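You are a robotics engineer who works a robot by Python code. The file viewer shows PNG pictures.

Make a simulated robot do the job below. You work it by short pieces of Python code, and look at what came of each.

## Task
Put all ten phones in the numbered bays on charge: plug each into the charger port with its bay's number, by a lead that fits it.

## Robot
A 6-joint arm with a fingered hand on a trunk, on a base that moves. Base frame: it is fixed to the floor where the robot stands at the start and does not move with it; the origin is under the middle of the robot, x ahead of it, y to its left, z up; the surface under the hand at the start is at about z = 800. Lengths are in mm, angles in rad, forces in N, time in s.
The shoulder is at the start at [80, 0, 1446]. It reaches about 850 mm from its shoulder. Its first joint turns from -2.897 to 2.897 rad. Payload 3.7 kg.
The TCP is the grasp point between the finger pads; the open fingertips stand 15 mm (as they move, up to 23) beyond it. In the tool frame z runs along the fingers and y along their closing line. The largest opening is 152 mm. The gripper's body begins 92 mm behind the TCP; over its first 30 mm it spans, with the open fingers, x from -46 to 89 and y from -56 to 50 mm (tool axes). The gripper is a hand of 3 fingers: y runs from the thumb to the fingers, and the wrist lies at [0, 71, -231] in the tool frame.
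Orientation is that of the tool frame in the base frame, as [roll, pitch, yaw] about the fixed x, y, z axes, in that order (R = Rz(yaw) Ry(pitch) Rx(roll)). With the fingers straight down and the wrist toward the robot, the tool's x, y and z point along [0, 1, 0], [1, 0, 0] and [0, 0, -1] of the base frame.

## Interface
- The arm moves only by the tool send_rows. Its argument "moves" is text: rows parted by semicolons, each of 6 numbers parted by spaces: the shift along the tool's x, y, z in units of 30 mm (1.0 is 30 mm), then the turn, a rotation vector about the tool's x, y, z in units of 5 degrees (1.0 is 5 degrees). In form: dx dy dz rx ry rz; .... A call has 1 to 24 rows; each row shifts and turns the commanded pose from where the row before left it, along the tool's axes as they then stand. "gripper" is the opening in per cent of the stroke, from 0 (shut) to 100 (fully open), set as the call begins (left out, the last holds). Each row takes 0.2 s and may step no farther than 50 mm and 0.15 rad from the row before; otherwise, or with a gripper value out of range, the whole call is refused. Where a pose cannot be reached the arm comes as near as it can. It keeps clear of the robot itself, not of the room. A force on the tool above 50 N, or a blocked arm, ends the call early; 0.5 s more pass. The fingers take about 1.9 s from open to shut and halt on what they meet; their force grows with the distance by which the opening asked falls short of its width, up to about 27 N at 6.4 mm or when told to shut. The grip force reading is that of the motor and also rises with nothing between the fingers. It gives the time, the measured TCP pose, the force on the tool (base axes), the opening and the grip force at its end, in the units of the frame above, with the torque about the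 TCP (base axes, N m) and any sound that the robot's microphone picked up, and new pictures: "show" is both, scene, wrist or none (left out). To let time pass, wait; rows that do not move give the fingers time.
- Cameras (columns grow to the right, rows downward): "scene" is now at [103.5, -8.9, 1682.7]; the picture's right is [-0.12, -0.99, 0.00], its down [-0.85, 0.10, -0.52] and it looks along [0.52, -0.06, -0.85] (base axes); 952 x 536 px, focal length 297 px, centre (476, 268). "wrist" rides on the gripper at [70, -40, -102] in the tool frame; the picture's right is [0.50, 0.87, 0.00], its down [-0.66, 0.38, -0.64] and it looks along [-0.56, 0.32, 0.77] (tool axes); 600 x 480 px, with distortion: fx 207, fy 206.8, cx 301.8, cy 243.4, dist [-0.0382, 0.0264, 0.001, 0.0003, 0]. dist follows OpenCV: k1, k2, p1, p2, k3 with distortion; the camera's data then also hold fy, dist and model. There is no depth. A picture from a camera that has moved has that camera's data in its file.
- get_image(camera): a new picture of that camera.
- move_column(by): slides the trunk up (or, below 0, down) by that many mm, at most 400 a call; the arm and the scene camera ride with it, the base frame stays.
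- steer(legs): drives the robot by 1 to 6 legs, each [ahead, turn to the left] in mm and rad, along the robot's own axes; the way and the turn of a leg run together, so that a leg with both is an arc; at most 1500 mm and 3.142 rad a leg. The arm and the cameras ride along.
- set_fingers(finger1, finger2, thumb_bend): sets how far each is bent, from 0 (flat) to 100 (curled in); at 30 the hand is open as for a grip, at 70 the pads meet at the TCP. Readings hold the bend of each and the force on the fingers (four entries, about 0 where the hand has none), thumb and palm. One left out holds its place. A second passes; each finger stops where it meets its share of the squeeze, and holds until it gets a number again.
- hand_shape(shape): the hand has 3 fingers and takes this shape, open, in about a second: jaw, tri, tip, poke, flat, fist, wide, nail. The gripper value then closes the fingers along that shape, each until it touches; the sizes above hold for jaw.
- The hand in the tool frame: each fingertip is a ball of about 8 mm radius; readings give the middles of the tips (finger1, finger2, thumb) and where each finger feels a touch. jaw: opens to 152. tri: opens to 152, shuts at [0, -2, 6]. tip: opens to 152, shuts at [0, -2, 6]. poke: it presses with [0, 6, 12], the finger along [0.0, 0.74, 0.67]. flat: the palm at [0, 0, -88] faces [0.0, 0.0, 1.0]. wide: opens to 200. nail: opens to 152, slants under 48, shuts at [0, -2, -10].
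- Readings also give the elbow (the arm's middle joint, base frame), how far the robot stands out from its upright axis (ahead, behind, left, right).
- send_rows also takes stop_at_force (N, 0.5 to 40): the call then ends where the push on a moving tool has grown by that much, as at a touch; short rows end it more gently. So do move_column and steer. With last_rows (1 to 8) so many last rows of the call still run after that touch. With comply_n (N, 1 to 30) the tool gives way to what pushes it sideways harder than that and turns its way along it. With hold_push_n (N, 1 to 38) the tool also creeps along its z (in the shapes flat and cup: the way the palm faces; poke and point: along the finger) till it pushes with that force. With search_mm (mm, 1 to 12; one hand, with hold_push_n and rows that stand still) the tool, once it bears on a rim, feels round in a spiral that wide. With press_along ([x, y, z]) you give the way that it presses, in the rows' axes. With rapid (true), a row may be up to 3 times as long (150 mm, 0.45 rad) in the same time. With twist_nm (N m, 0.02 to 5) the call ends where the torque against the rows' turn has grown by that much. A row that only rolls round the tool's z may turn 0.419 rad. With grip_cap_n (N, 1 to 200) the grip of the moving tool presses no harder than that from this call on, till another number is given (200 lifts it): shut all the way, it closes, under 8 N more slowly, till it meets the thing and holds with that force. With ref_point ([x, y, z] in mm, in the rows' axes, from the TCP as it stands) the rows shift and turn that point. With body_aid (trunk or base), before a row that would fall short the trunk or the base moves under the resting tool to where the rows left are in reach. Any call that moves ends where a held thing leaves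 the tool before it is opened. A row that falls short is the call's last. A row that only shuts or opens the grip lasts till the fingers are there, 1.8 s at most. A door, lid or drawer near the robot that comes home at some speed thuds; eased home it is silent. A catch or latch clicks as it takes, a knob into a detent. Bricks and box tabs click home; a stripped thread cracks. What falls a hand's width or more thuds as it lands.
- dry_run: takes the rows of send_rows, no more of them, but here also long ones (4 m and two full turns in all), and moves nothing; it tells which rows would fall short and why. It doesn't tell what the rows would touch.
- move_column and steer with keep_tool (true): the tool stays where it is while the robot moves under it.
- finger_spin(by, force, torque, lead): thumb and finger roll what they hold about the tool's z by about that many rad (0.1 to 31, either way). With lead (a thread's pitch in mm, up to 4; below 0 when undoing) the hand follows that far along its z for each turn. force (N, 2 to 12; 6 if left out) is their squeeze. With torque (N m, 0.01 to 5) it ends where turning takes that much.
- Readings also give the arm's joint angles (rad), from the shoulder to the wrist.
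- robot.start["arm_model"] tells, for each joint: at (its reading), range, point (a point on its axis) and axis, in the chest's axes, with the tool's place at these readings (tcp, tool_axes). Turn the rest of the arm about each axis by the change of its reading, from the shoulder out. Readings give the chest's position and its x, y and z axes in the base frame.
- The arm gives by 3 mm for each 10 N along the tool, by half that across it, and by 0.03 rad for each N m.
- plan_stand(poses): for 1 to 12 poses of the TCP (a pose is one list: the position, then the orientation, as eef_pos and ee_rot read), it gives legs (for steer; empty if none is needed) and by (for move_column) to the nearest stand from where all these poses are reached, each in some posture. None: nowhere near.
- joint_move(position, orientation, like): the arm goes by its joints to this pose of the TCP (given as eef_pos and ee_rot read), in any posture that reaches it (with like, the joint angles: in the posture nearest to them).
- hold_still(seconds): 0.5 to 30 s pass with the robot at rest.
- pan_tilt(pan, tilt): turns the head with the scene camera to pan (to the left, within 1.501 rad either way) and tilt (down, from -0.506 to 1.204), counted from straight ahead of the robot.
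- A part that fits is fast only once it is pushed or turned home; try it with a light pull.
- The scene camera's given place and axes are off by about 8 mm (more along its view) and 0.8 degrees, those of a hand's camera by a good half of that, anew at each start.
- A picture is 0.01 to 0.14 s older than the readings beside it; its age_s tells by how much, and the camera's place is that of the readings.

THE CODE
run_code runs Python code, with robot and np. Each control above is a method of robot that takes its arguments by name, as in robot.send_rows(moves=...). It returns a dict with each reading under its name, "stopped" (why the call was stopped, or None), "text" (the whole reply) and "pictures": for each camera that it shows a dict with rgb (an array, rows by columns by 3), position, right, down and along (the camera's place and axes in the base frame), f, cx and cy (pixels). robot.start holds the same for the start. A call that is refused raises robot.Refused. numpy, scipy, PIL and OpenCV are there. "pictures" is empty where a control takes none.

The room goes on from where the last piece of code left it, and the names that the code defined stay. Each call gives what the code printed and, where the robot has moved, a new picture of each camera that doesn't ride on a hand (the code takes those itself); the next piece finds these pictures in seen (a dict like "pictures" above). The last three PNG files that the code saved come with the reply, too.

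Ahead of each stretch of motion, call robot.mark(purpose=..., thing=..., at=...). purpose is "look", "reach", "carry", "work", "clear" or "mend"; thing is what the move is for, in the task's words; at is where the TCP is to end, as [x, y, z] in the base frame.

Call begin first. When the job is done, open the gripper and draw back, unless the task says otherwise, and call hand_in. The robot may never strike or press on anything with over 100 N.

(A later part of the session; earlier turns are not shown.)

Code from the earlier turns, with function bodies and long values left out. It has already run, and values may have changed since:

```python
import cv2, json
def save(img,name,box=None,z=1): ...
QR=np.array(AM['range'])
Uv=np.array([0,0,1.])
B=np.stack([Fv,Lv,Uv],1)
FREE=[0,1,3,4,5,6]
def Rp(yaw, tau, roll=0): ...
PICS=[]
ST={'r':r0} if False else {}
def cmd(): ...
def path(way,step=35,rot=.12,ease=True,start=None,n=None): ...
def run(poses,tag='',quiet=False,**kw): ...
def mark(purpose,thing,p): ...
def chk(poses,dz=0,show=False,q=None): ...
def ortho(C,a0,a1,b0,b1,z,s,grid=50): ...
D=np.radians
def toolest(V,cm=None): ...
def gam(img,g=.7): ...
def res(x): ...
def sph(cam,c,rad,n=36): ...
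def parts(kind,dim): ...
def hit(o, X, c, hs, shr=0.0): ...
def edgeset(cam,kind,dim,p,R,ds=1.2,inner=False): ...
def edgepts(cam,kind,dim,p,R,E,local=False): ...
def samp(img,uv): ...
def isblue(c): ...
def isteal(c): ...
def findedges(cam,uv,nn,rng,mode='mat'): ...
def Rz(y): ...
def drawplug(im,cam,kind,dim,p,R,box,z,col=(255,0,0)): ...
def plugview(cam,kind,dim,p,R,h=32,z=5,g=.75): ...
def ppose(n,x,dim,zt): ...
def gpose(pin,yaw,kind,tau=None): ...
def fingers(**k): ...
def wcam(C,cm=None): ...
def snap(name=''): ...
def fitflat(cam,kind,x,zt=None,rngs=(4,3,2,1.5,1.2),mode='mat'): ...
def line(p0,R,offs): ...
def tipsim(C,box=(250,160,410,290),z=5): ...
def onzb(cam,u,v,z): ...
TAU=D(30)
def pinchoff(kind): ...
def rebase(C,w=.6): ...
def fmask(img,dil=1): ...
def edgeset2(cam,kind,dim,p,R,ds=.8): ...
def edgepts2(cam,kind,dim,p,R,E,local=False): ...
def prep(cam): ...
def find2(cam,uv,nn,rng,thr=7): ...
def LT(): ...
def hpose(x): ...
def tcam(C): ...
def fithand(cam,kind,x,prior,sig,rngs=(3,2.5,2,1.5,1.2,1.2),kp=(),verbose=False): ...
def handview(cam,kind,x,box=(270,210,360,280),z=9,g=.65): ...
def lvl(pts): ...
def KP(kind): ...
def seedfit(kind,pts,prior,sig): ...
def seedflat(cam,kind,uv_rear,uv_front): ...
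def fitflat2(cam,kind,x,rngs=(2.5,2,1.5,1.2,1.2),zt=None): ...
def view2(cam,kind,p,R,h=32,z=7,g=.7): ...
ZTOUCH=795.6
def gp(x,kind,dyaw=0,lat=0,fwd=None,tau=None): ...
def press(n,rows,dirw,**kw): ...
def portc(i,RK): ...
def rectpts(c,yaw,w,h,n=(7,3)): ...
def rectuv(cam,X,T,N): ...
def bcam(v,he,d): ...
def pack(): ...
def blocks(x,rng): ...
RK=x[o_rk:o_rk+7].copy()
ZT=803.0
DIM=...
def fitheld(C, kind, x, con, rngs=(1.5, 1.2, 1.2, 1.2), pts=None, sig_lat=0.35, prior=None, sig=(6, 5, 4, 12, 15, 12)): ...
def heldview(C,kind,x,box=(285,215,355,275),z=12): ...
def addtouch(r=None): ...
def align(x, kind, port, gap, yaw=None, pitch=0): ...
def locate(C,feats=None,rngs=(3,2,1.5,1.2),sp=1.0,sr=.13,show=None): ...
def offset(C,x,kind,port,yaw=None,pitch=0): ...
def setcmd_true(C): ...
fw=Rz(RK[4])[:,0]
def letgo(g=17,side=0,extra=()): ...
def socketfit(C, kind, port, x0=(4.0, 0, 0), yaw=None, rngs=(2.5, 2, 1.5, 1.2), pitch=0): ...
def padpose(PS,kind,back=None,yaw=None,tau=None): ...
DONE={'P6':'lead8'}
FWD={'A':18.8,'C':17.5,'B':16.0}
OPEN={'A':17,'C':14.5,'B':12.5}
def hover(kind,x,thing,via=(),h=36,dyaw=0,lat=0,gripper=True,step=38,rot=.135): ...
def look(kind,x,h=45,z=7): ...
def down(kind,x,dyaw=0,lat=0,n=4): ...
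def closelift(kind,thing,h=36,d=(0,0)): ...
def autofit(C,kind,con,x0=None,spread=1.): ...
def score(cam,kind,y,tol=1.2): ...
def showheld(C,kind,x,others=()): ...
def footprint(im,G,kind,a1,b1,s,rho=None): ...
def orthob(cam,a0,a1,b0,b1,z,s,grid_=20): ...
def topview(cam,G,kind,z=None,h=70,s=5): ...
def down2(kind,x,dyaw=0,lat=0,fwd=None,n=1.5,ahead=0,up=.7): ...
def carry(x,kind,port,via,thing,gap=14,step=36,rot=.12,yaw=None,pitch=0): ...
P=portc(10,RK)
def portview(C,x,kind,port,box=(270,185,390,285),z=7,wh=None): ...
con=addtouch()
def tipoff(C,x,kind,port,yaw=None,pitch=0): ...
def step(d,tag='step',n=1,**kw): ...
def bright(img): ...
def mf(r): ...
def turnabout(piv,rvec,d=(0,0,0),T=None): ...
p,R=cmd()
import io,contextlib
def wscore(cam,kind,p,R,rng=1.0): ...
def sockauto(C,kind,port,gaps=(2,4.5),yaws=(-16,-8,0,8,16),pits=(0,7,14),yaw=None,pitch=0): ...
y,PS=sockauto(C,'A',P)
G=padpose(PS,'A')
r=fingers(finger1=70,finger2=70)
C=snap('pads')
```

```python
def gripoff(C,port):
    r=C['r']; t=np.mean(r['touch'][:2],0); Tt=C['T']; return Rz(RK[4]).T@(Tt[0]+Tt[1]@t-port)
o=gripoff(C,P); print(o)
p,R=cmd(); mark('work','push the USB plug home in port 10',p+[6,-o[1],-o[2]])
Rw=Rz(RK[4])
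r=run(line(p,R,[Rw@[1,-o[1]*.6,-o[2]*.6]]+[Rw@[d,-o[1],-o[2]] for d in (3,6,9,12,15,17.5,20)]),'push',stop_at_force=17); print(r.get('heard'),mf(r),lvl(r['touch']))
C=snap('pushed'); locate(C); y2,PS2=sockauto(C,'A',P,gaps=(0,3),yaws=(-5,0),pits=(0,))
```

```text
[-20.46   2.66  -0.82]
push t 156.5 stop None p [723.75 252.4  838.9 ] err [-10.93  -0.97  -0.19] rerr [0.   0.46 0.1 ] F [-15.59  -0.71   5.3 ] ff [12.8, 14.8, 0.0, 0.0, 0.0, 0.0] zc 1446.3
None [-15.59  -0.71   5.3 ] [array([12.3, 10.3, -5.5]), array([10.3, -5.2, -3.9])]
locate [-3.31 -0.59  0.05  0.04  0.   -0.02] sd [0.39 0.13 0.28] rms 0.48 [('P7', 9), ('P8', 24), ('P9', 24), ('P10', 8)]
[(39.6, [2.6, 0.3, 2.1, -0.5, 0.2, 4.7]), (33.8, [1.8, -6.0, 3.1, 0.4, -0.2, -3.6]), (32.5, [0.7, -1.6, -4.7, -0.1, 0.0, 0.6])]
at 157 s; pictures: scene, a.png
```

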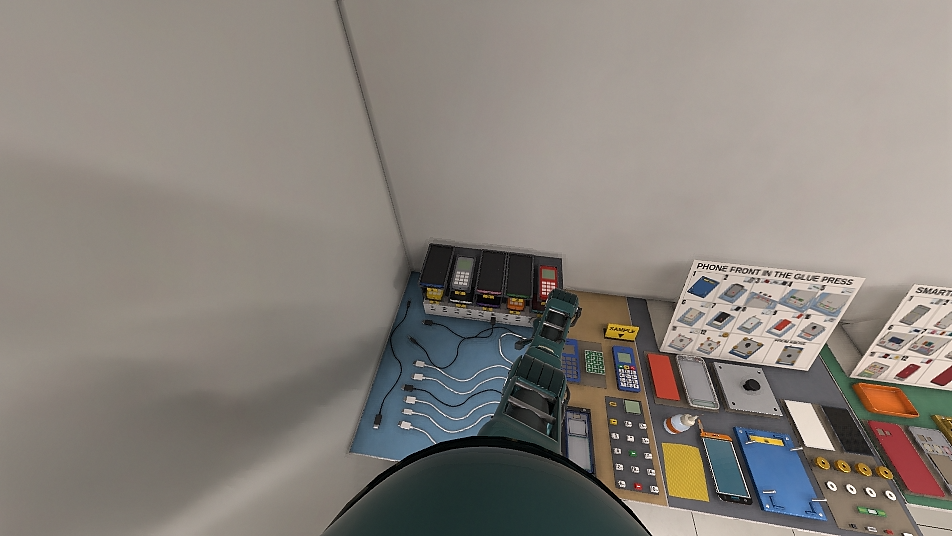

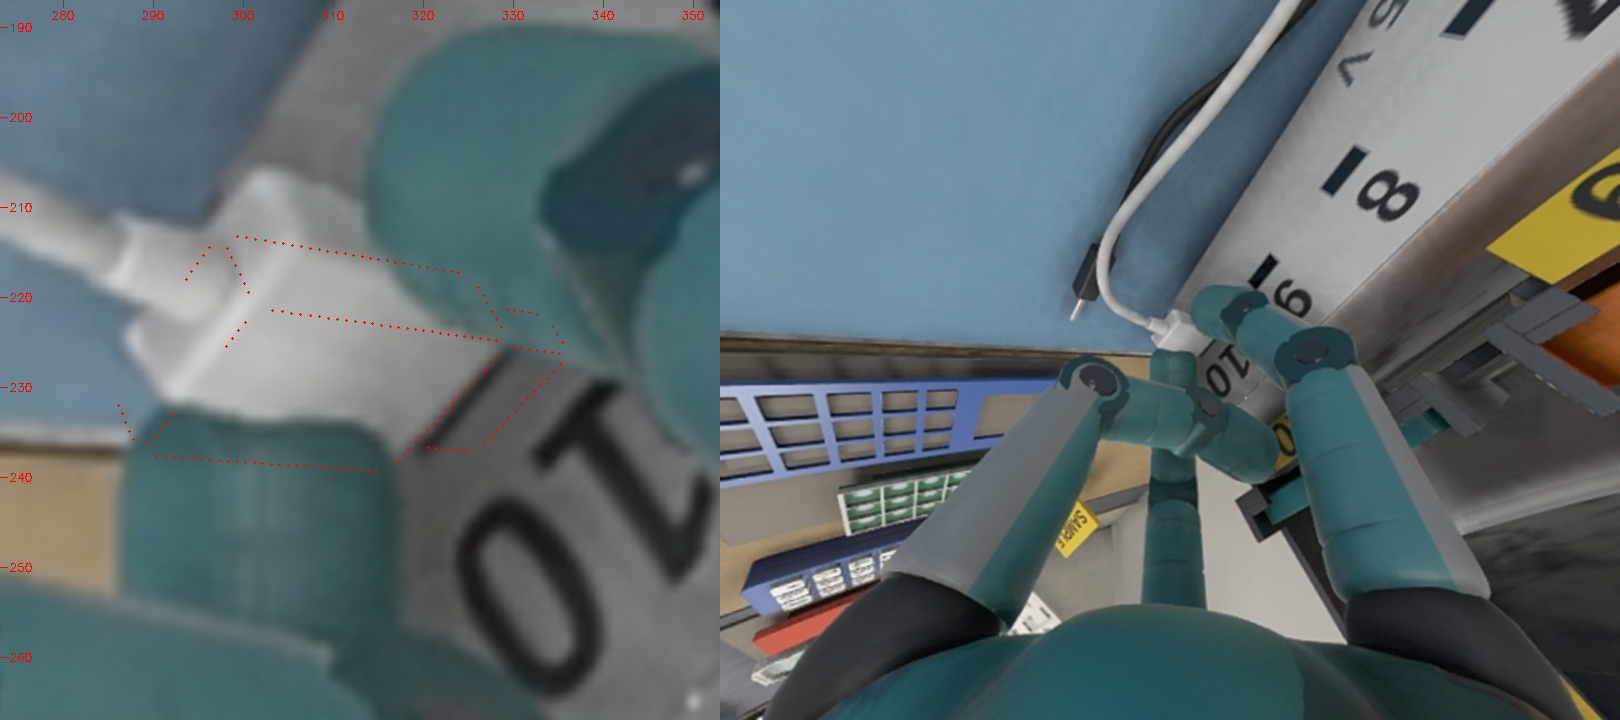

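```python
print(gripoff(C,P), C['T'][0], r['torque'] if 'torque' in r else [k for k in r])
y2,PS2=sockauto(C,'A',P,gaps=(2,4),yaws=(-14,-10,-7),pits=(0,4,8))
```

```text
[-11.3    2.11  -1.82] [723.84 252.18 838.98] [0.02, -0.02, -0.01]
[(46.5, [1.6, -4.5, 8.1, 0.8, 0.0, 0.6]), (46.5, [1.6, -4.5, 8.2, 0.8, 0.0, 0.6]), (45.4, [1.5, -4.8, 8.0, 0.8, 0.0, 1.6])]
at 157 s; pictures: a.png
```

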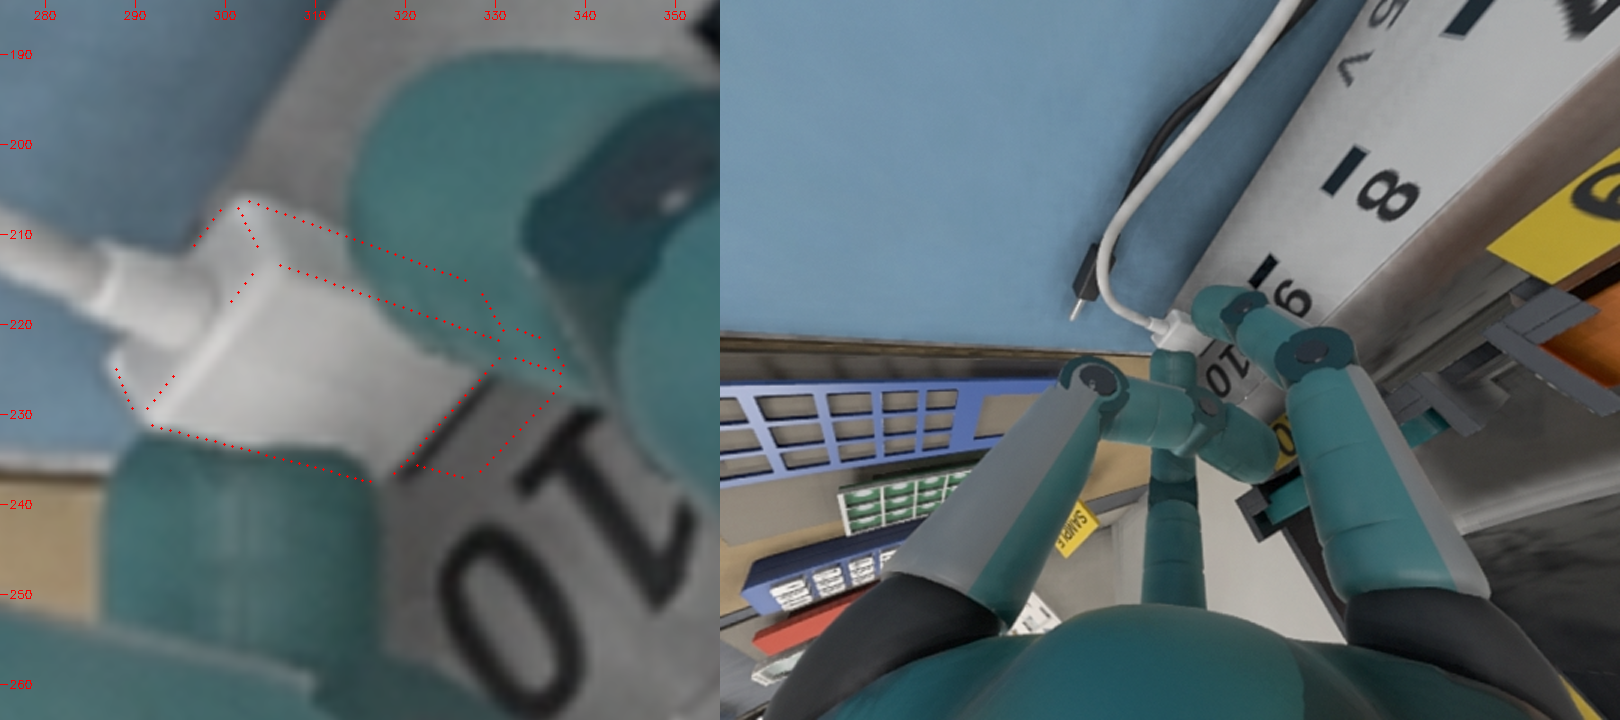

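```python
p,R=cmd()
r=run(line(p,R,[(0,-1.2,2.3),(0,-2.3,4.5),(0,-2.3,4.5),(0,-2.3,4.5)]),'square'); print(r.get('heard'),mf(r),lvl(r['touch']))
C=snap('pushed'); locate(C); print(gripoff(C,P)); y2,PS2=sockauto(C,'A',P,gaps=(0,2),yaws=(-5,0),pits=(0,5))
```

```text
{'heard': 'snap'}
square t 157.4 stop None p [725.42 251.62 841.  ] err [-9.26  0.55 -2.59] rerr [-0.05  0.69  0.22] F [-12.7    1.22  -1.5 ] ff [13.9, 11.0, 0.0, 0.0, 0.0, 0.0] zc 1445.4
snap [-12.82   2.06  -1.47] [array([13.3,  9.8, -5. ]), array([10.9, -6.2, -5.1])]
locate [ 0.9  -0.01  1.83  0.02 -0.   -0.01] sd [1.46 1.   1.12] rms 0.43 [('P8', 9), ('P9', 9)]
[-4.96  0.49  3.16]
[(39.9, [1.3, 1.8, 4.6, -1.9, 0.3, 0.1]), (37.8, [1.4, -3.2, 5.6, 1.0, -0.3, 2.3]), (35.8, [3.0, -9.8, -5.2, 0.4, -0.2, -2.0])]
at 157 s; pictures: scene, a.png
```

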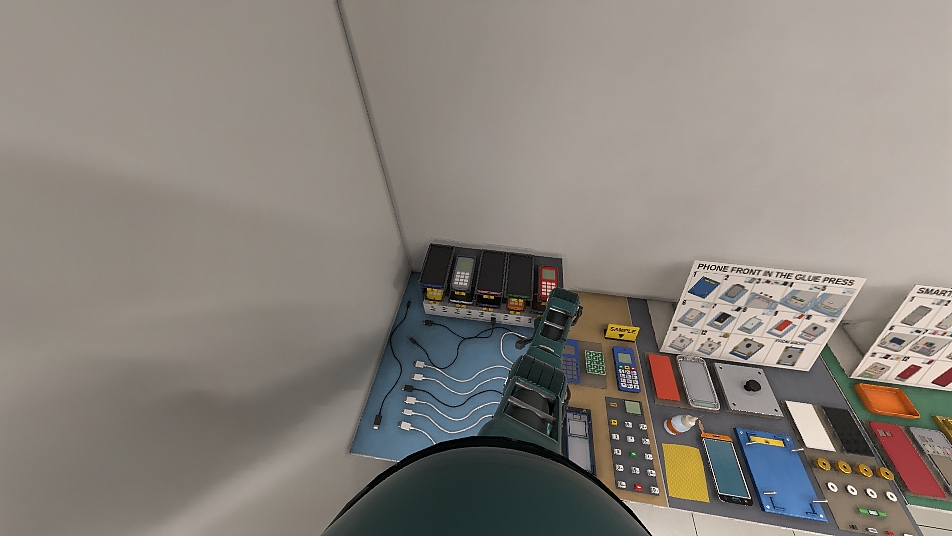

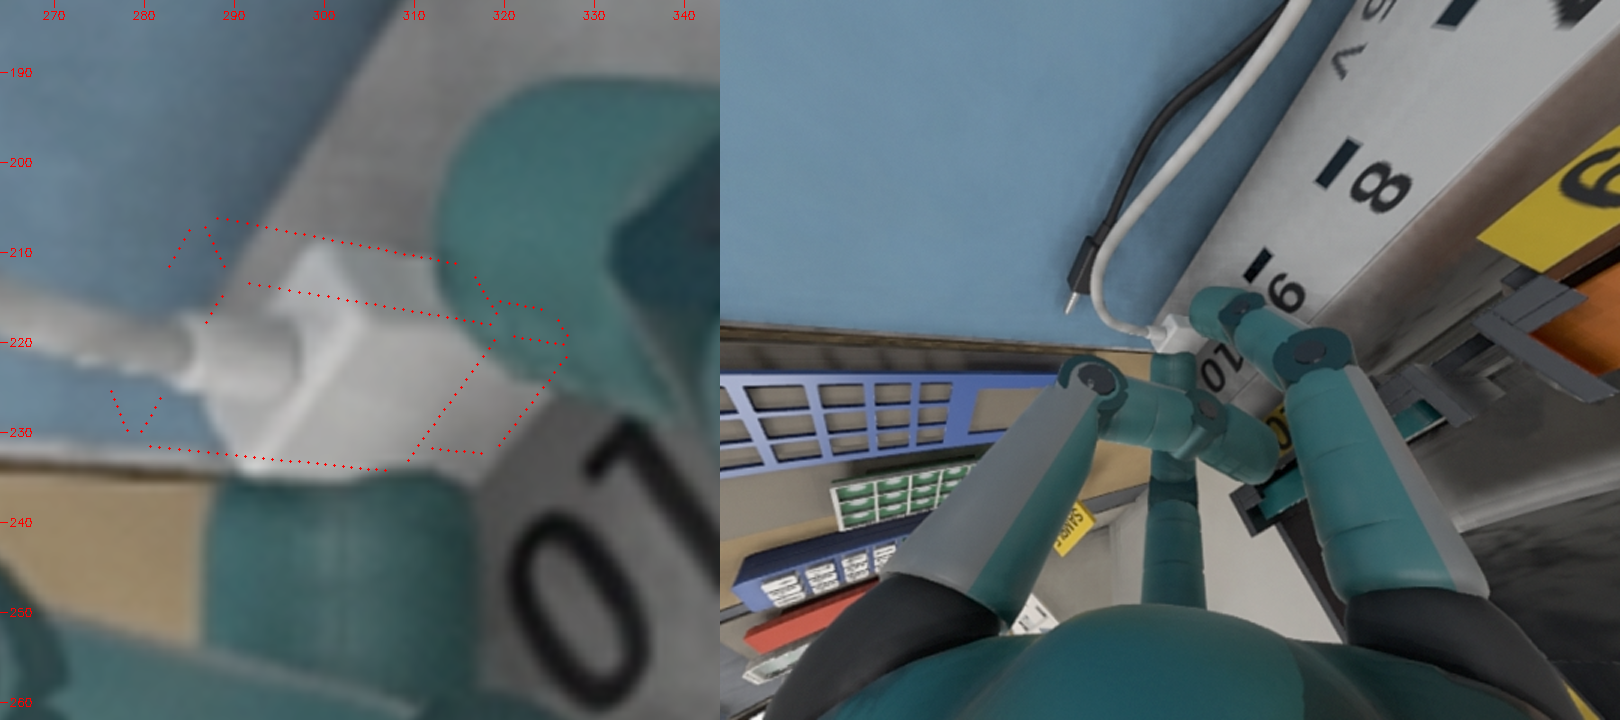

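```python
def snapm(name=''):
    C=snap(name); C['cmd']=None; return C
def pull(r,back=6,kf=.8):
    F=mf(r); p,R=cmd(); d=Rz(RK[4])@np.array([F[0]*kf,F[1]*.5,F[2]*.5+F[0]*.15])
    mark('work','light pull on the plug',p+d-fw*back)
    r=run([(p+d*.55,R),(p+d,R)]+[(p+d-fw*back,R)]*3,'pull'); print('pull force',mf(r),r.get('heard')); return r
print(fw)
r=pull(r)
C=snapm('pulled'); locate(C); y2,PS2=sockauto(C,'A',P,gaps=(0,2),yaws=(0,),pits=(0,))
```

```text
[ 1.   -0.01 -0.  ]
pull t 158.5 stop None p [721.76 251.29 841.9 ] err [ 3.32 -0.97  0.97] rerr [-0.23 -0.34  0.22] F [ 5.06  1.15 -2.  ] ff [5.8, 4.7, 0.0, 0.0, 0.0, 0.0] zc 1444.7
pull force [ 5.07  1.07 -2.18] None
locate [ 0.36  0.43  0.24  0.    0.   -0.01] sd [0.36 0.13 0.28] rms 0.21 [('P7', 9), ('P8', 24), ('P9', 24)]
[(49.8, [-0.1, -1.2, 0.0, -0.1, 0.6, 4.2]), (46.7, [-0.8, -0.4, 2.9, -0.5, 0.4, 7.3])]
at 159 s; pictures: scene, a.png
```

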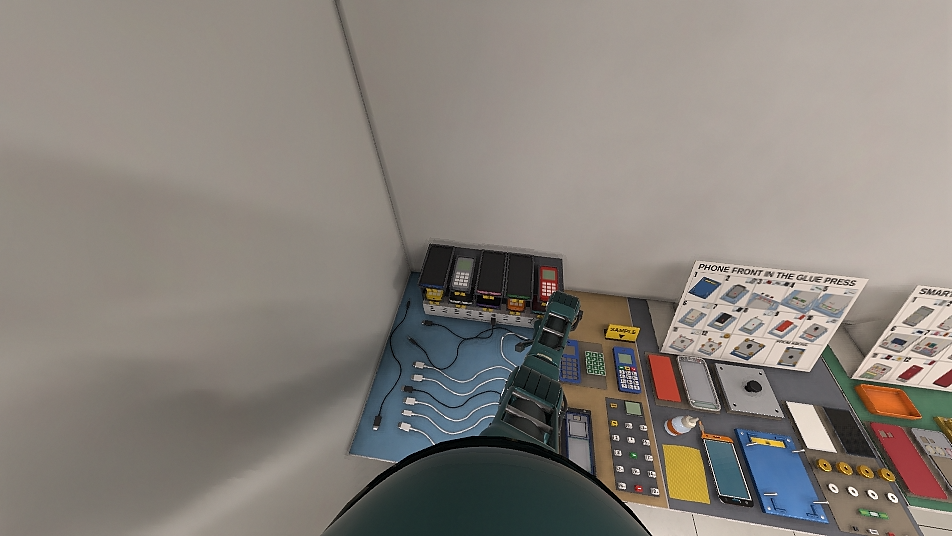

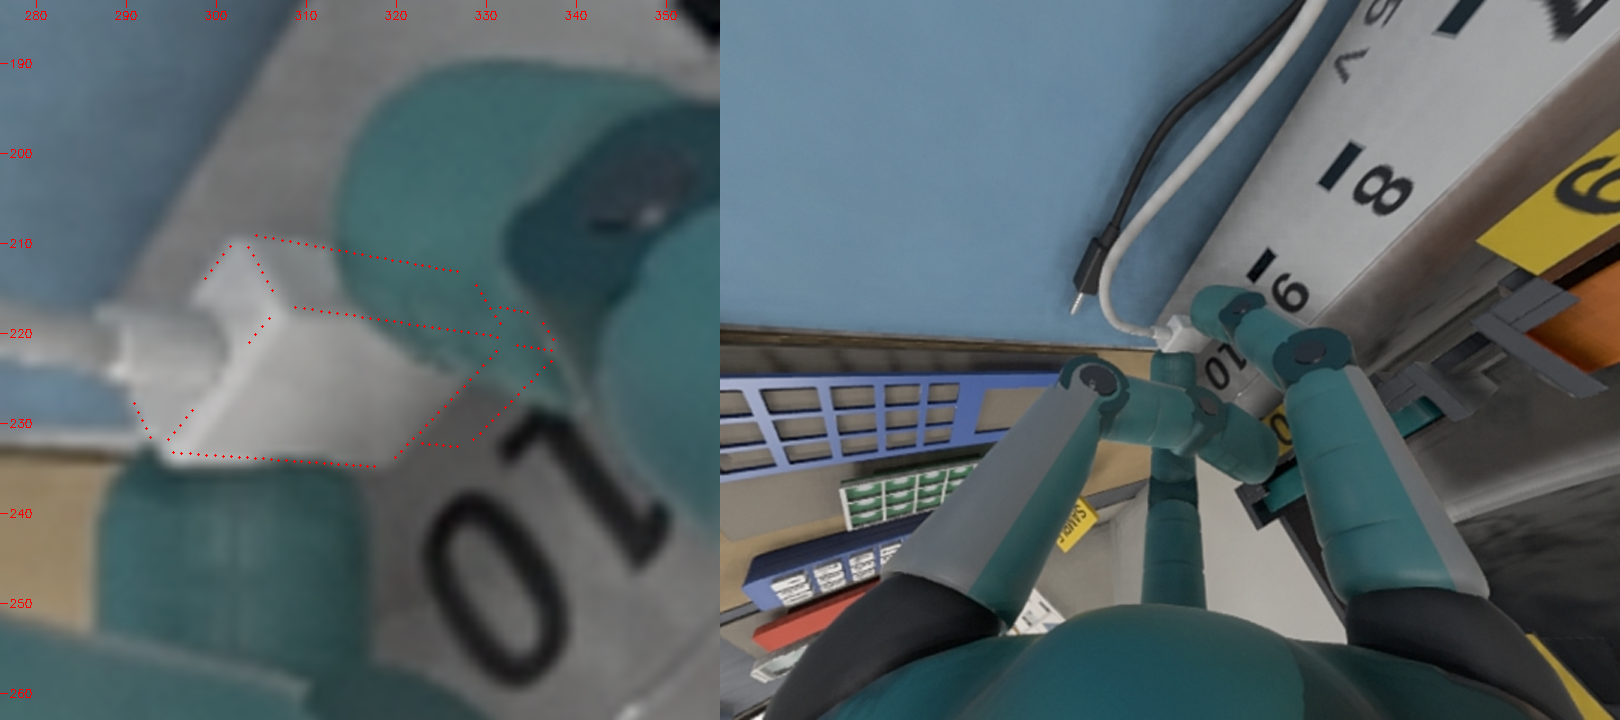

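```python
def release(thing,up=34,back=18):
    p,R=cmd(); mark('clear',thing,p-fw*back+Uv*up); r=fingers(finger1=61,finger2=61); return [(p-fw*3+Uv*12,R),(p-fw*back+Uv*up,R)]
def hover2(kind,x,thing,pre,via=(),h=32,dyaw=0,lat=0,fwd=None,npre=3,step=40,rot=.135):
    # leave the last plug (pre), then shape the hand on the way to the next one
    G=gp(x,kind,dyaw,lat,fwd); ps=path(list(pre)+[(np.array(p,float),Rp(D(y),TAU)) for p,y in via]+[(G[0]+[0,0,h+14],G[1]),(G[0]+[0,0,h],G[1])],step=step,rot=rot); c=chk(ps+[G]); print('hover rows',len(ps),c[:2])
    assert c[1]<2e-3 and c[0]>.02
    if pre:
        k=next(i for i,(p,R) in enumerate(ps) if p[2]>=pre[-1][0][2]-2)+1; run(ps[:k],'clear',quiet=True); ps=ps[k:]
    mark('reach',thing,G[0]); r=run(ps,'hover',gripper=OPEN[kind]); fingers(thumb_bend=100)
    return look(kind,x)
DONE_=globals().get('DONE'); print(DONE_)
pre=release('USB plug in port 10')
x6=np.array([582.,622,D(90)])
x6=hover2('A',x6,'USB plug of the next white lead',pre,via=[((680,290,910),8),((620,480,900),60)])
cam=PICS[-1]['cam']; save(topview(cam,gp(x6,'A',0,0,17),'A'),'b.png')
```

```text
{'P6': 'lead8'}
fingers None [61.0, 61.0, 100.0] [(25.6, 5.9), (24.4, 7.1), (-30.2, -40.0)] [0.0, 0.0, 0.1, 0.1, 0.0, 0.0]
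hover rows 15 (np.float64(0.082), np.float64(0.0))
hover t 163.8 stop None p [582.68 602.96 825.7 ] err [ 0.68 -0.24 -1.9 ] rerr [-0.23  0.   -0.05] F [-0.28 -0.04 -0.7 ] ff [0.1, 0.0, 0.0, 0.0, 0.0, 0.1] zc 1446.2
fingers None [69.0, 69.0, 95.0] [(20.9, -9.7), (21.0, -9.8), (-25.7, -35.2)] [0.1, 0.0, 0.1, 0.0, 0.0, 0.0]
plug [582.  620.8] 85.3 shift [ 0.  -1.2] 0.82 160 164
at 165 s; pictures: scene, a.png, b.png
```

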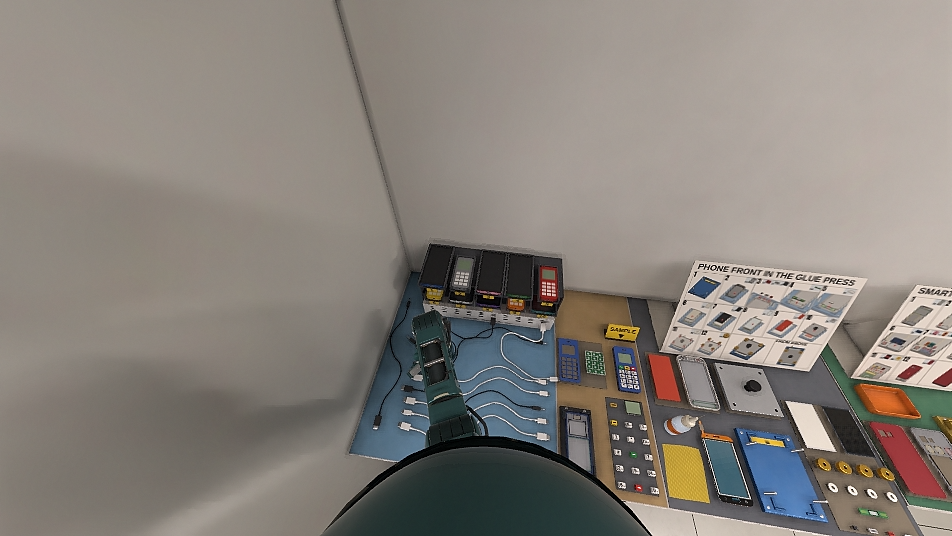

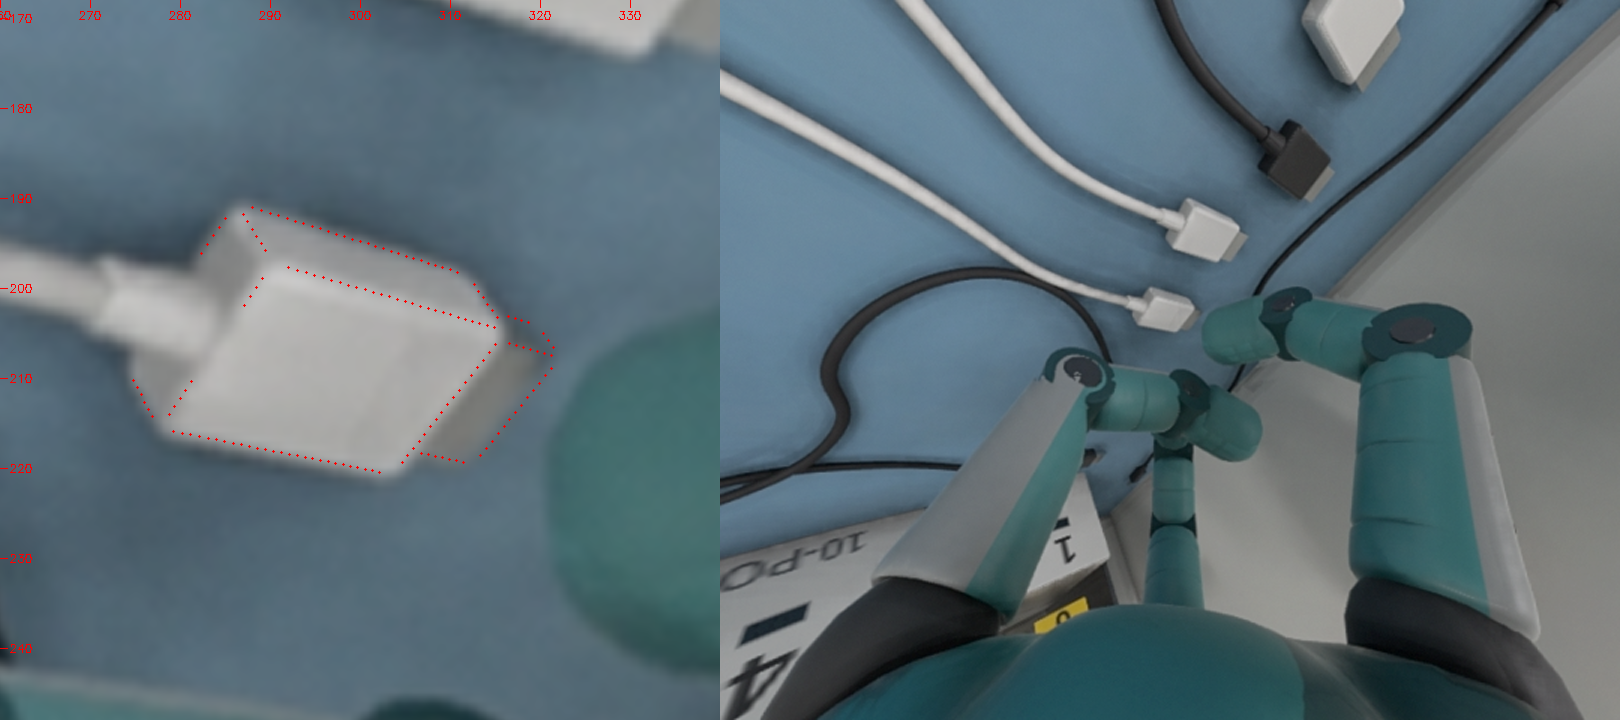

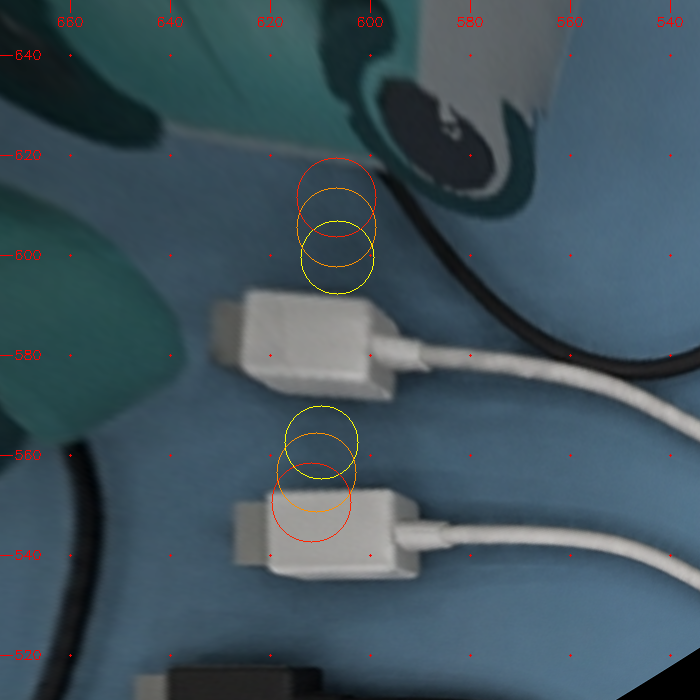

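```python
DONE['P10']='lead7'
def down3(kind,x,dyaw=0,lat=0,lat0=None,fwd=None,n=1.5,ahead=0,up=.7,hi=7):
    G=gp(x,kind,dyaw,lat,fwd); G0=gp(x,kind,dyaw,lat if lat0 is None else lat0,fwd); f=np.array([np.cos(x[2]),np.sin(x[2]),0])
    ps=path([(G0[0]+f*ahead+[0,0,hi+5],G[1])],step=12,ease=False)+[(G0[0]+f*ahead+[0,0,hi],G[1])]
    if lat0 is not None: ps+=[(G0[0]+f*ahead+[0,0,3.8],G[1]),((G0[0]+G[0]+f*ahead)/2+[0,0,3],G[1])]
    ps+=[(G[0]+[0,0,2.3],G[1])]
    r=run(ps,'near',quiet=True)
    r=press(n,4,[0,0,-1]); C=snap('touch'); p,R=toolest(C); Fz=mf(r)[2]
    ST['cmd']=(B@(np.r_[cmd()[0][:2],p[2]-.6*Fz]),ST['cmd'][1])
    t=[q for q in r['touch'][:2] if q is not None]; tl=lvl(t)
    ok=Fz>.3 and abs(p[2]-ZTOUCH)<2.2 and all(abs(q[1])<24 for q in tl); print('z',round(p[2],1),'Fz',Fz,'ok',ok,tl)
    p,R=cmd(); run([(p+[0,0,.6*Fz+up],R)],'ease',quiet=True)
    C=snap('down'); save(cv2.resize(gam(C['rgb'],.8)[140:330,200:440],None,fx=4,fy=4,interpolation=cv2.INTER_CUBIC),'b.png')
    return ok
def grab(kind,thing,h=30,d=(0,0),fw0=None):
    global con
    Cc,C=closelift(kind,thing,h=h,d=d); con=addtouch(); print('con',con)
    x=autofit(C,kind,con,x0=[fw0 or FWD[kind]-1.5,con[1],con[2]+1.5,0,-2,0])
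    save(np.hstack([heldview(C,kind,x,z=11),cv2.resize(gam(C['rgb'],.8),(825,660),interpolation=cv2.INTER_CUBIC)]),'a.png'); return x
ok=down3('A',x6,0,-5.5,-1,17.5)
if ok: x=grab('A','USB plug of a white lead',d=(3,-4),fw0=16.5)
```

```text
press None {} p [586.81 602.42 796.7 ] F [-0.93 -0.55  2.9 ] [1.8, 1.1]
z 796.9 Fz -0.03 ok False [array([ 1.9, 15.8,  4.1]), array([  1.8, -16.4,   3.2])]
at 168 s; pictures: scene, b.png
```

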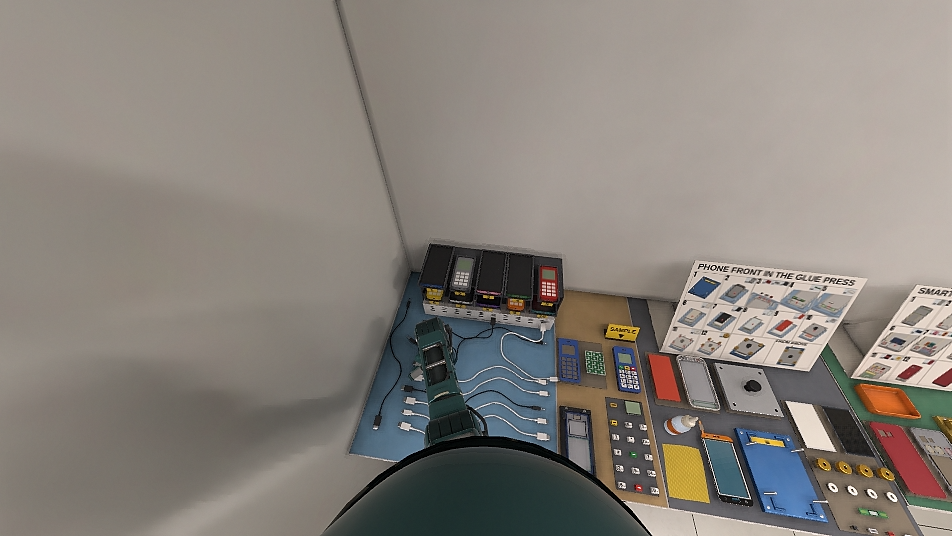

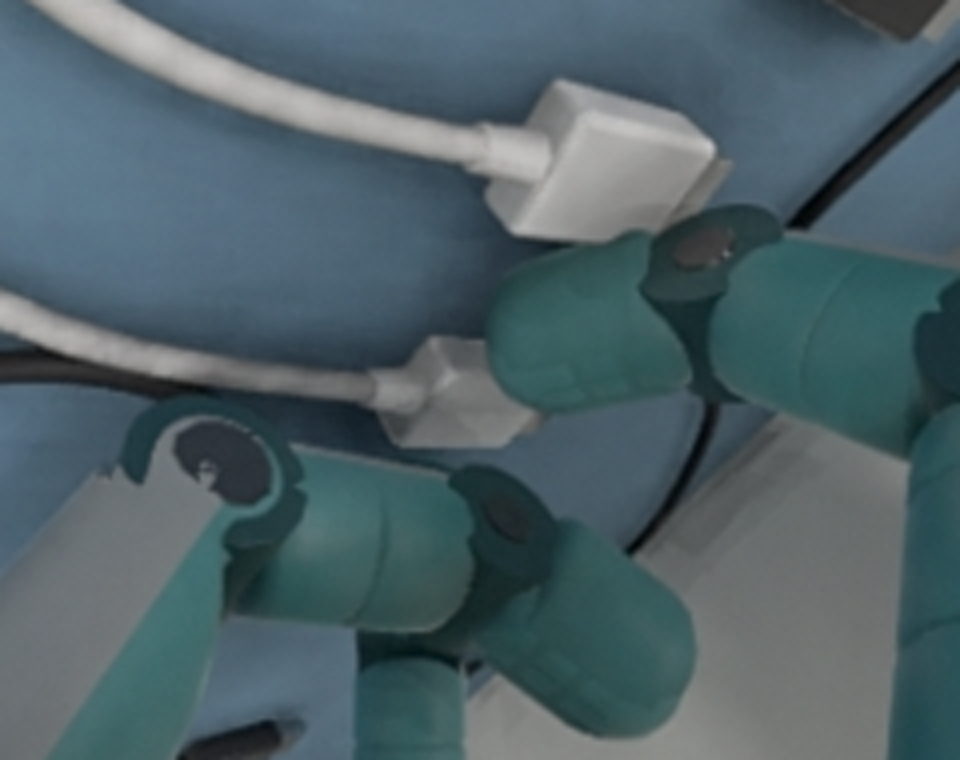

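```python
def down3(kind,x,dyaw=0,lat=0,lat0=None,fwd=None,n=1.5,ahead=0,up=.7,hi=7):
    G=gp(x,kind,dyaw,lat,fwd); G0=gp(x,kind,dyaw,lat if lat0 is None else lat0,fwd); f=np.array([np.cos(x[2]),np.sin(x[2]),0])
    ps=path([(G0[0]+f*ahead+[0,0,hi+5],G[1])],step=12,ease=False)+[(G0[0]+f*ahead+[0,0,hi],G[1])]
    if lat0 is not None: ps+=[(G0[0]+f*ahead+[0,0,3.8],G[1]),((G0[0]+G[0]+f*ahead)/2+[0,0,3],G[1])]
    ps+=[(G[0]+[0,0,2.3],G[1])]
    r=run(ps,'near',quiet=True)
    r=press(n,4,[0,0,-1]); C=snap('touch'); p,R=toolest(C); Fz=max(0,(r['contact_force'][2]+sum(r['finger forces'][:2]))/2)
    ST['cmd']=(B@(np.r_[cmd()[0][:2],p[2]-.6*Fz]),ST['cmd'][1])
    t=[q for q in r['touch'][:2] if q is not None]; tl=lvl(t)
    ok=Fz>.3 and abs(p[2]-ZTOUCH)<2.2 and all(abs(q[1])<24 for q in tl); print('z',round(p[2],1),'Fz',Fz,'ok',ok,tl)
    p,R=cmd(); run([(p+[0,0,.6*Fz+up],R)],'ease')
    C=snap('down'); save(cv2.resize(gam(C['rgb'],.8)[140:330,200:440],None,fx=4,fy=4,interpolation=cv2.INTER_CUBIC),'b.png')
    return ok
print(ST['r']['contact_force'],ST['r']['finger forces'])
p,R=cmd(); ST['cmd']=(B@(p-[0,0,1.7]),ST['cmd'][1]); p,R=cmd(); run([(p+[0,0,1.6],R)],'ease')
x=grab('A','USB plug of a white lead',d=(3,-4),fw0=16.5)
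```

```text
[-1.1, 0.1, 1.9] [0.9, 0.3, 0.0, 0.0, 0.1, 0.1]
ease t 168.5 stop stopped in row 1: the held thing left the tool; the commanded pose is now the measured one p [586.49 602.17 796.8 ] err [0. 0. 0.] rerr [0. 0. 0.] F [ 0.05 -0.92  0.  ] ff [0.8, 0.2, 0.0, 0.0, 0.0, 0.0] zc 1446.2
fingers None [71.0, 71.0, 100.0] [(17.3, -8.7), (17.6, -10.1), (-28.5, -41.1)] [17.7, 12.5, 0.0, 0.0, 0.1, 0.1]
lift t 171.3 stop None p [588.56 596.02 828.2 ] err [-0.93 -2.15  1.4 ] rerr [-0.   -0.   -0.11] F [0.03 0.36 0.5 ] ff [12.9, 12.9, 0.0, 0.1, 0.1, 0.1] zc 1446.7
[array([ 2.4, 15.1, 11.2]), array([  2.1, -15.9,  13.7])] [array([7.5, 8.1, 6.2]), array([ 7. , -8.2,  8. ])]
con [ 7.28 -0.23  7.09]
[(27.3, [16.2, -0.5, 7.9, -3.5, -1.7, -9.2]), (27.2, [16.2, -0.5, 7.9, -3.5, -1.7, -9.3]), (26.9, [16.1, -0.5, 7.9, -3.5, -1.7, -9.5])]
held [ 16.17  -0.51   7.91  -3.48  -1.58 -10.23   1.01] rms 0.48 n 72 sd [0.69 0.44 0.43 0.58 0.53 1.37] contact in plug [-8.9 -0.1 -1.1]
at 171 s; pictures: scene, a.png
```

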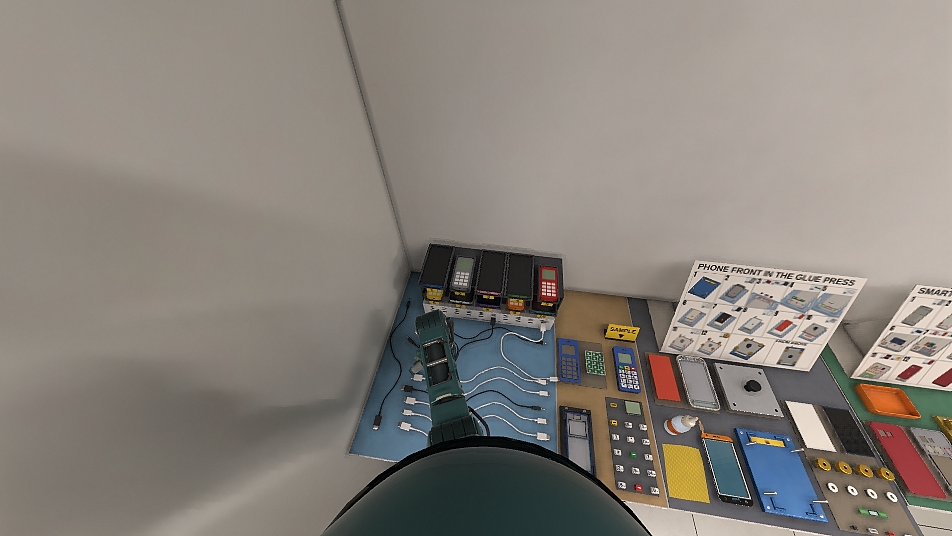

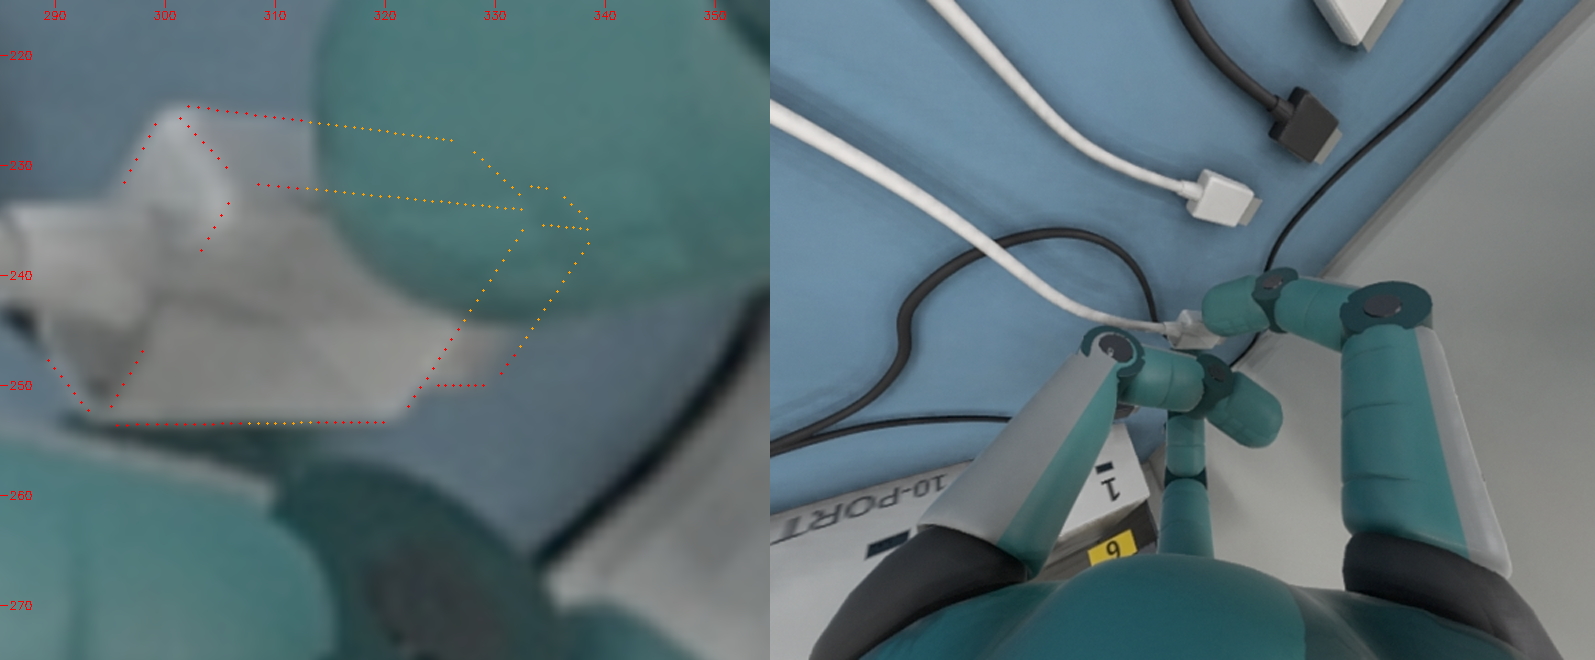

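```python
def smap(name='b.png',s=2,box=(330,800,170,750)):
    S=robot.get_image(camera='scene')['pictures']['scene']; save(ortho(S,*box,ZT+3,s),name); return S
S=smap()
```

```text
at 171 s; pictures: b.png
```

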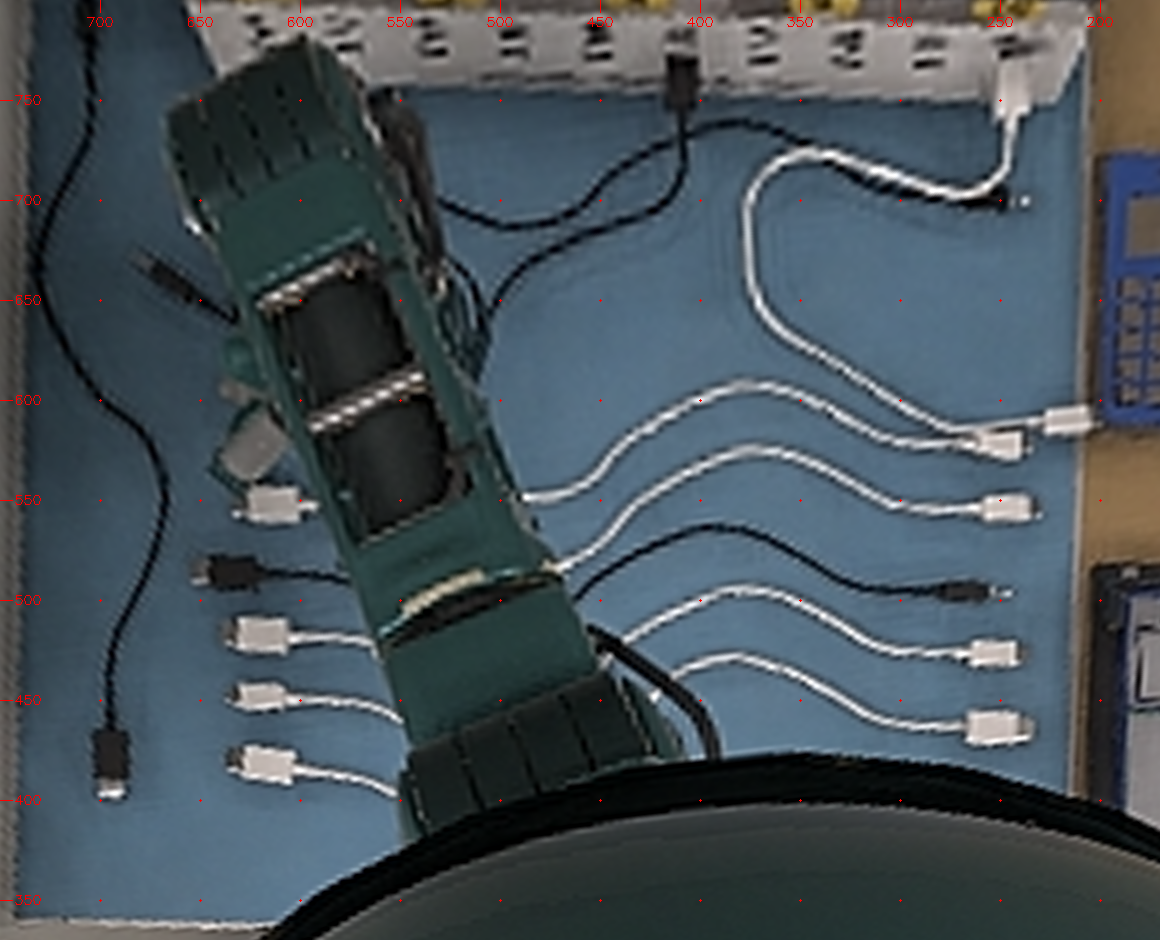

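```python
P=portc(8,RK)
def front(x,kind,P,name='front',feats=None,**k):
    global con
    C=snap(name); con=addtouch(); x=fitheld(C,kind,x,con); locate(C,feats); offset(C,x,kind,P,**k)
    save(np.hstack([portview(C,x,kind,P),cv2.resize(gam(C['rgb'],.8),(875,700),interpolation=cv2.INTER_CUBIC)]),'a.png'); return x,C
via=[((594,596,895),82),((615,540,945),62),((648,430,955),25),((676,348,915),4),((690,333,856),0)]
print(chk(path([(np.array(p,float),Rp(D(y),TAU)) for p,y in via]))[:2])
```

```text
(np.float64(0.0), np.float64(0.219))
at 171 s; pictures: none, as the robot has not moved
```

```python
print(QR,FREE)
for (a,b,y) in ((594,596,82),(615,540,62),(648,430,25),(676,348,4)):
    for tau in (30,20,40):
        row=[]
        for z in (880,910,940,970,1000):
            m,e,q=chk(path([(np.array([a,b,z],float),Rp(D(y),D(tau)))])); row.append((z,m,e))
        print(a,b,y,tau,row,q[-1])
```

```text
[[-2.86  2.86]
 [-1.15  2.16]
 [ 0.    0.  ]
 [ 0.03  2.57]
 [-2.86  2.86]
 [-2.01  0.96]
 [-3.    3.  ]] [0, 1, 3, 4, 5, 6]
594 596 82 30 [(880, np.float64(0.232), np.float64(0.0)), (910, np.float64(0.121), np.float64(0.0)), (940, np.float64(0.013), np.float64(0.0)), (970, np.float64(0.0), np.float64(0.147)), (1000, np.float64(0.0), np.float64(0.329))] [-0.38  0.28  0.    1.87 -0.19 -2.01 -1.14]
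594 596 82 20 [(880, np.float64(0.13), np.float64(0.0)), (910, np.float64(0.023), np.float64(0.0)), (940, np.float64(0.0), np.float64(0.126)), (970, np.float64(0.0), np.float64(0.295)), (1000, np.float64(0.0), np.float64(0.476))] [-0.48  0.35  0.    1.8  -0.38 -2.01 -1.17]
594 596 82 40 [(880, np.float64(0.349), np.float64(0.0)), (910, np.float64(0.235), np.float64(0.0)), (940, np.float64(0.124), np.float64(0.0)), (970, np.float64(0.015), np.float64(0.0)), (1000, np.float64(0.0), np.float64(0.148))] [-0.28  0.21  0.    1.9   0.   -2.01 -1.13]
615 540 62 30 [(880, np.float64(0.187), np.float64(0.0)), (910, np.float64(0.076), np.float64(0.0)), (940, np.float64(0.0), np.float64(0.052)), (970, np.float64(0.0), np.float64(0.23)), (1000, np.float64(0.0), np.float64(0.429))] [-0.25  0.24  0.    1.93 -0.17 -2.01 -0.92]
615 540 62 20 [(880, np.float64(0.067), np.float64(0.0)), (910, np.float64(0.0), np.float64(0.065)), (940, np.float64(0.0), np.float64(0.239)), (970, np.float64(0.0), np.float64(0.428)), (1000, np.float64(0.0), np.float64(0.636))] [-0.34  0.33  0.    1.86 -0.35 -2.01 -0.96]
615 540 62 40 [(880, np.float64(0.331), np.float64(0.0)), (910, np.float64(0.218), np.float64(0.0)), (940, np.float64(0.107), np.float64(0.0)), (970, np.float64(0.0), np.float64(0.007)), (1000, np.float64(0.0), np.float64(0.187))] [-0.16  0.15  0.    1.98  0.   -2.01 -0.91]
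648 430 25 30 [(880, np.float64(0.143), np.float64(0.0)), (910, np.float64(0.031), np.float64(0.0)), (940, np.float64(0.0), np.float64(0.127)), (970, np.float64(0.0), np.float64(0.321)), (1000, np.float64(0.0), np.float64(0.544))] [-0.01  0.23  0.    1.97 -0.1  -2.01 -0.48]
648 430 25 20 [(880, np.float64(0.004), np.float64(0.0)), (910, np.float64(0.0), np.float64(0.175)), (940, np.float64(0.0), np.float64(0.373)), (970, np.float64(0.0), np.float64(0.595)), (1000, np.float64(0.0), np.float64(0.861))] [-0.06  0.35  0.    1.9  -0.22 -2.01 -0.52]
648 430 25 40 [(880, np.float64(0.323), np.float64(0.0)), (910, np.float64(0.21), np.float64(0.0)), (940, np.float64(0.098), np.float64(0.0)), (970, np.float64(0.0), np.float64(0.023)), (1000, np.float64(0.0), np.float64(0.211))] [ 0.05  0.12  0.    2.03  0.   -2.01 -0.47]
676 348 4 30 [(880, np.float64(0.163), np.float64(0.0)), (910, np.float64(0.051), np.float64(0.0)), (940, np.float64(0.0), np.float64(0.094)), (970, np.float64(0.0), np.float64(0.282)), (1000, np.float64(0.0), np.float64(0.493))] [ 0.16  0.3   0.    1.85 -0.05 -2.01 -0.25]
676 348 4 20 [(880, np.float64(0.037), np.float64(0.0)), (910, np.float64(0.0), np.float64(0.126)), (940, np.float64(0.0), np.float64(0.321)), (970, np.float64(0.0), np.float64(0.538)), (1000, np.float64(0.0), np.float64(0.791))] [ 0.14  0.42  0.    1.75 -0.11 -2.01 -0.27]
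676 348 4 40 [(880, np.float64(0.34), np.float64(0.0)), (910, np.float64(0.227), np.float64(0.0)), (940, np.float64(0.116), np.float64(0.0)), (970, np.float64(0.006), np.float64(0.0)), (1000, np.float64(0.0), np.float64(0.172))] [ 0.19  0.18  0.    1.93  0.   -2.01 -0.24]
at 171 s; pictures: none, as the robot has not moved
```

```python
def vias(via): return [(np.array(v[0],float),Rp(D(v[1]),D(v[2]) if len(v)>2 else TAU)) for v in via]
def carry(x,kind,port,via,thing,gap=14,step=38,rot=.125,yaw=None,pitch=0,go=True):
    T=align(x,kind,port,gap,yaw,pitch); ps=path(vias(via)+[T],step=step,rot=rot); c=chk(ps+[align(x,kind,port,-9,yaw,pitch)]); print('rows',len(ps),c[:2],T[0])
    assert c[1]<2e-3 and c[0]>.015
    if go: mark('carry',thing,T[0]); return run(ps,'carry')
via=[((594,598,895),82,34),((615,545,948),62,42),((648,430,958),25,45),((674,350,918),4,37),((688,334,858),0,31)]
r=carry(x,'A',P,via,'USB plug to charger port 8')
x,C=front(x,'A',P); S=smap()
```

```text
rows 18 (np.float64(0.109), np.float64(0.0)) [708.45 331.75 827.76]
carry t 175.3 stop None p [706.32 330.08 828.4 ] err [-2.13 -1.67  0.64] rerr [ 0.1  -0.25 -0.15] F [ 0.67 -0.77  0.2 ] ff [12.3, 12.3, 0.0, 0.0, 0.0, 0.1] zc 1446.7
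held [15.89 -0.74  8.34 -4.77  1.32 -7.07  1.01] rms 0.5 n 71 sd [0.72 0.44 0.44 0.76 0.71 1.42] contact in plug [-8.6 -0.  -1.1]
locate [-0.26  0.46 -0.59  0.    0.   -0.01] sd [0.33 0.17 0.21] rms 0.36 [('P5', 24), ('P6', 10), ('P7', 15), ('P8', 7)]
tip-port (fwd,left,up) [-15.55  -1.18   0.77] angle (roll,-pitch,yaw) [ 3.19 -2.88 -1.83]
at 175 s; pictures: scene, a.png, b.png
```

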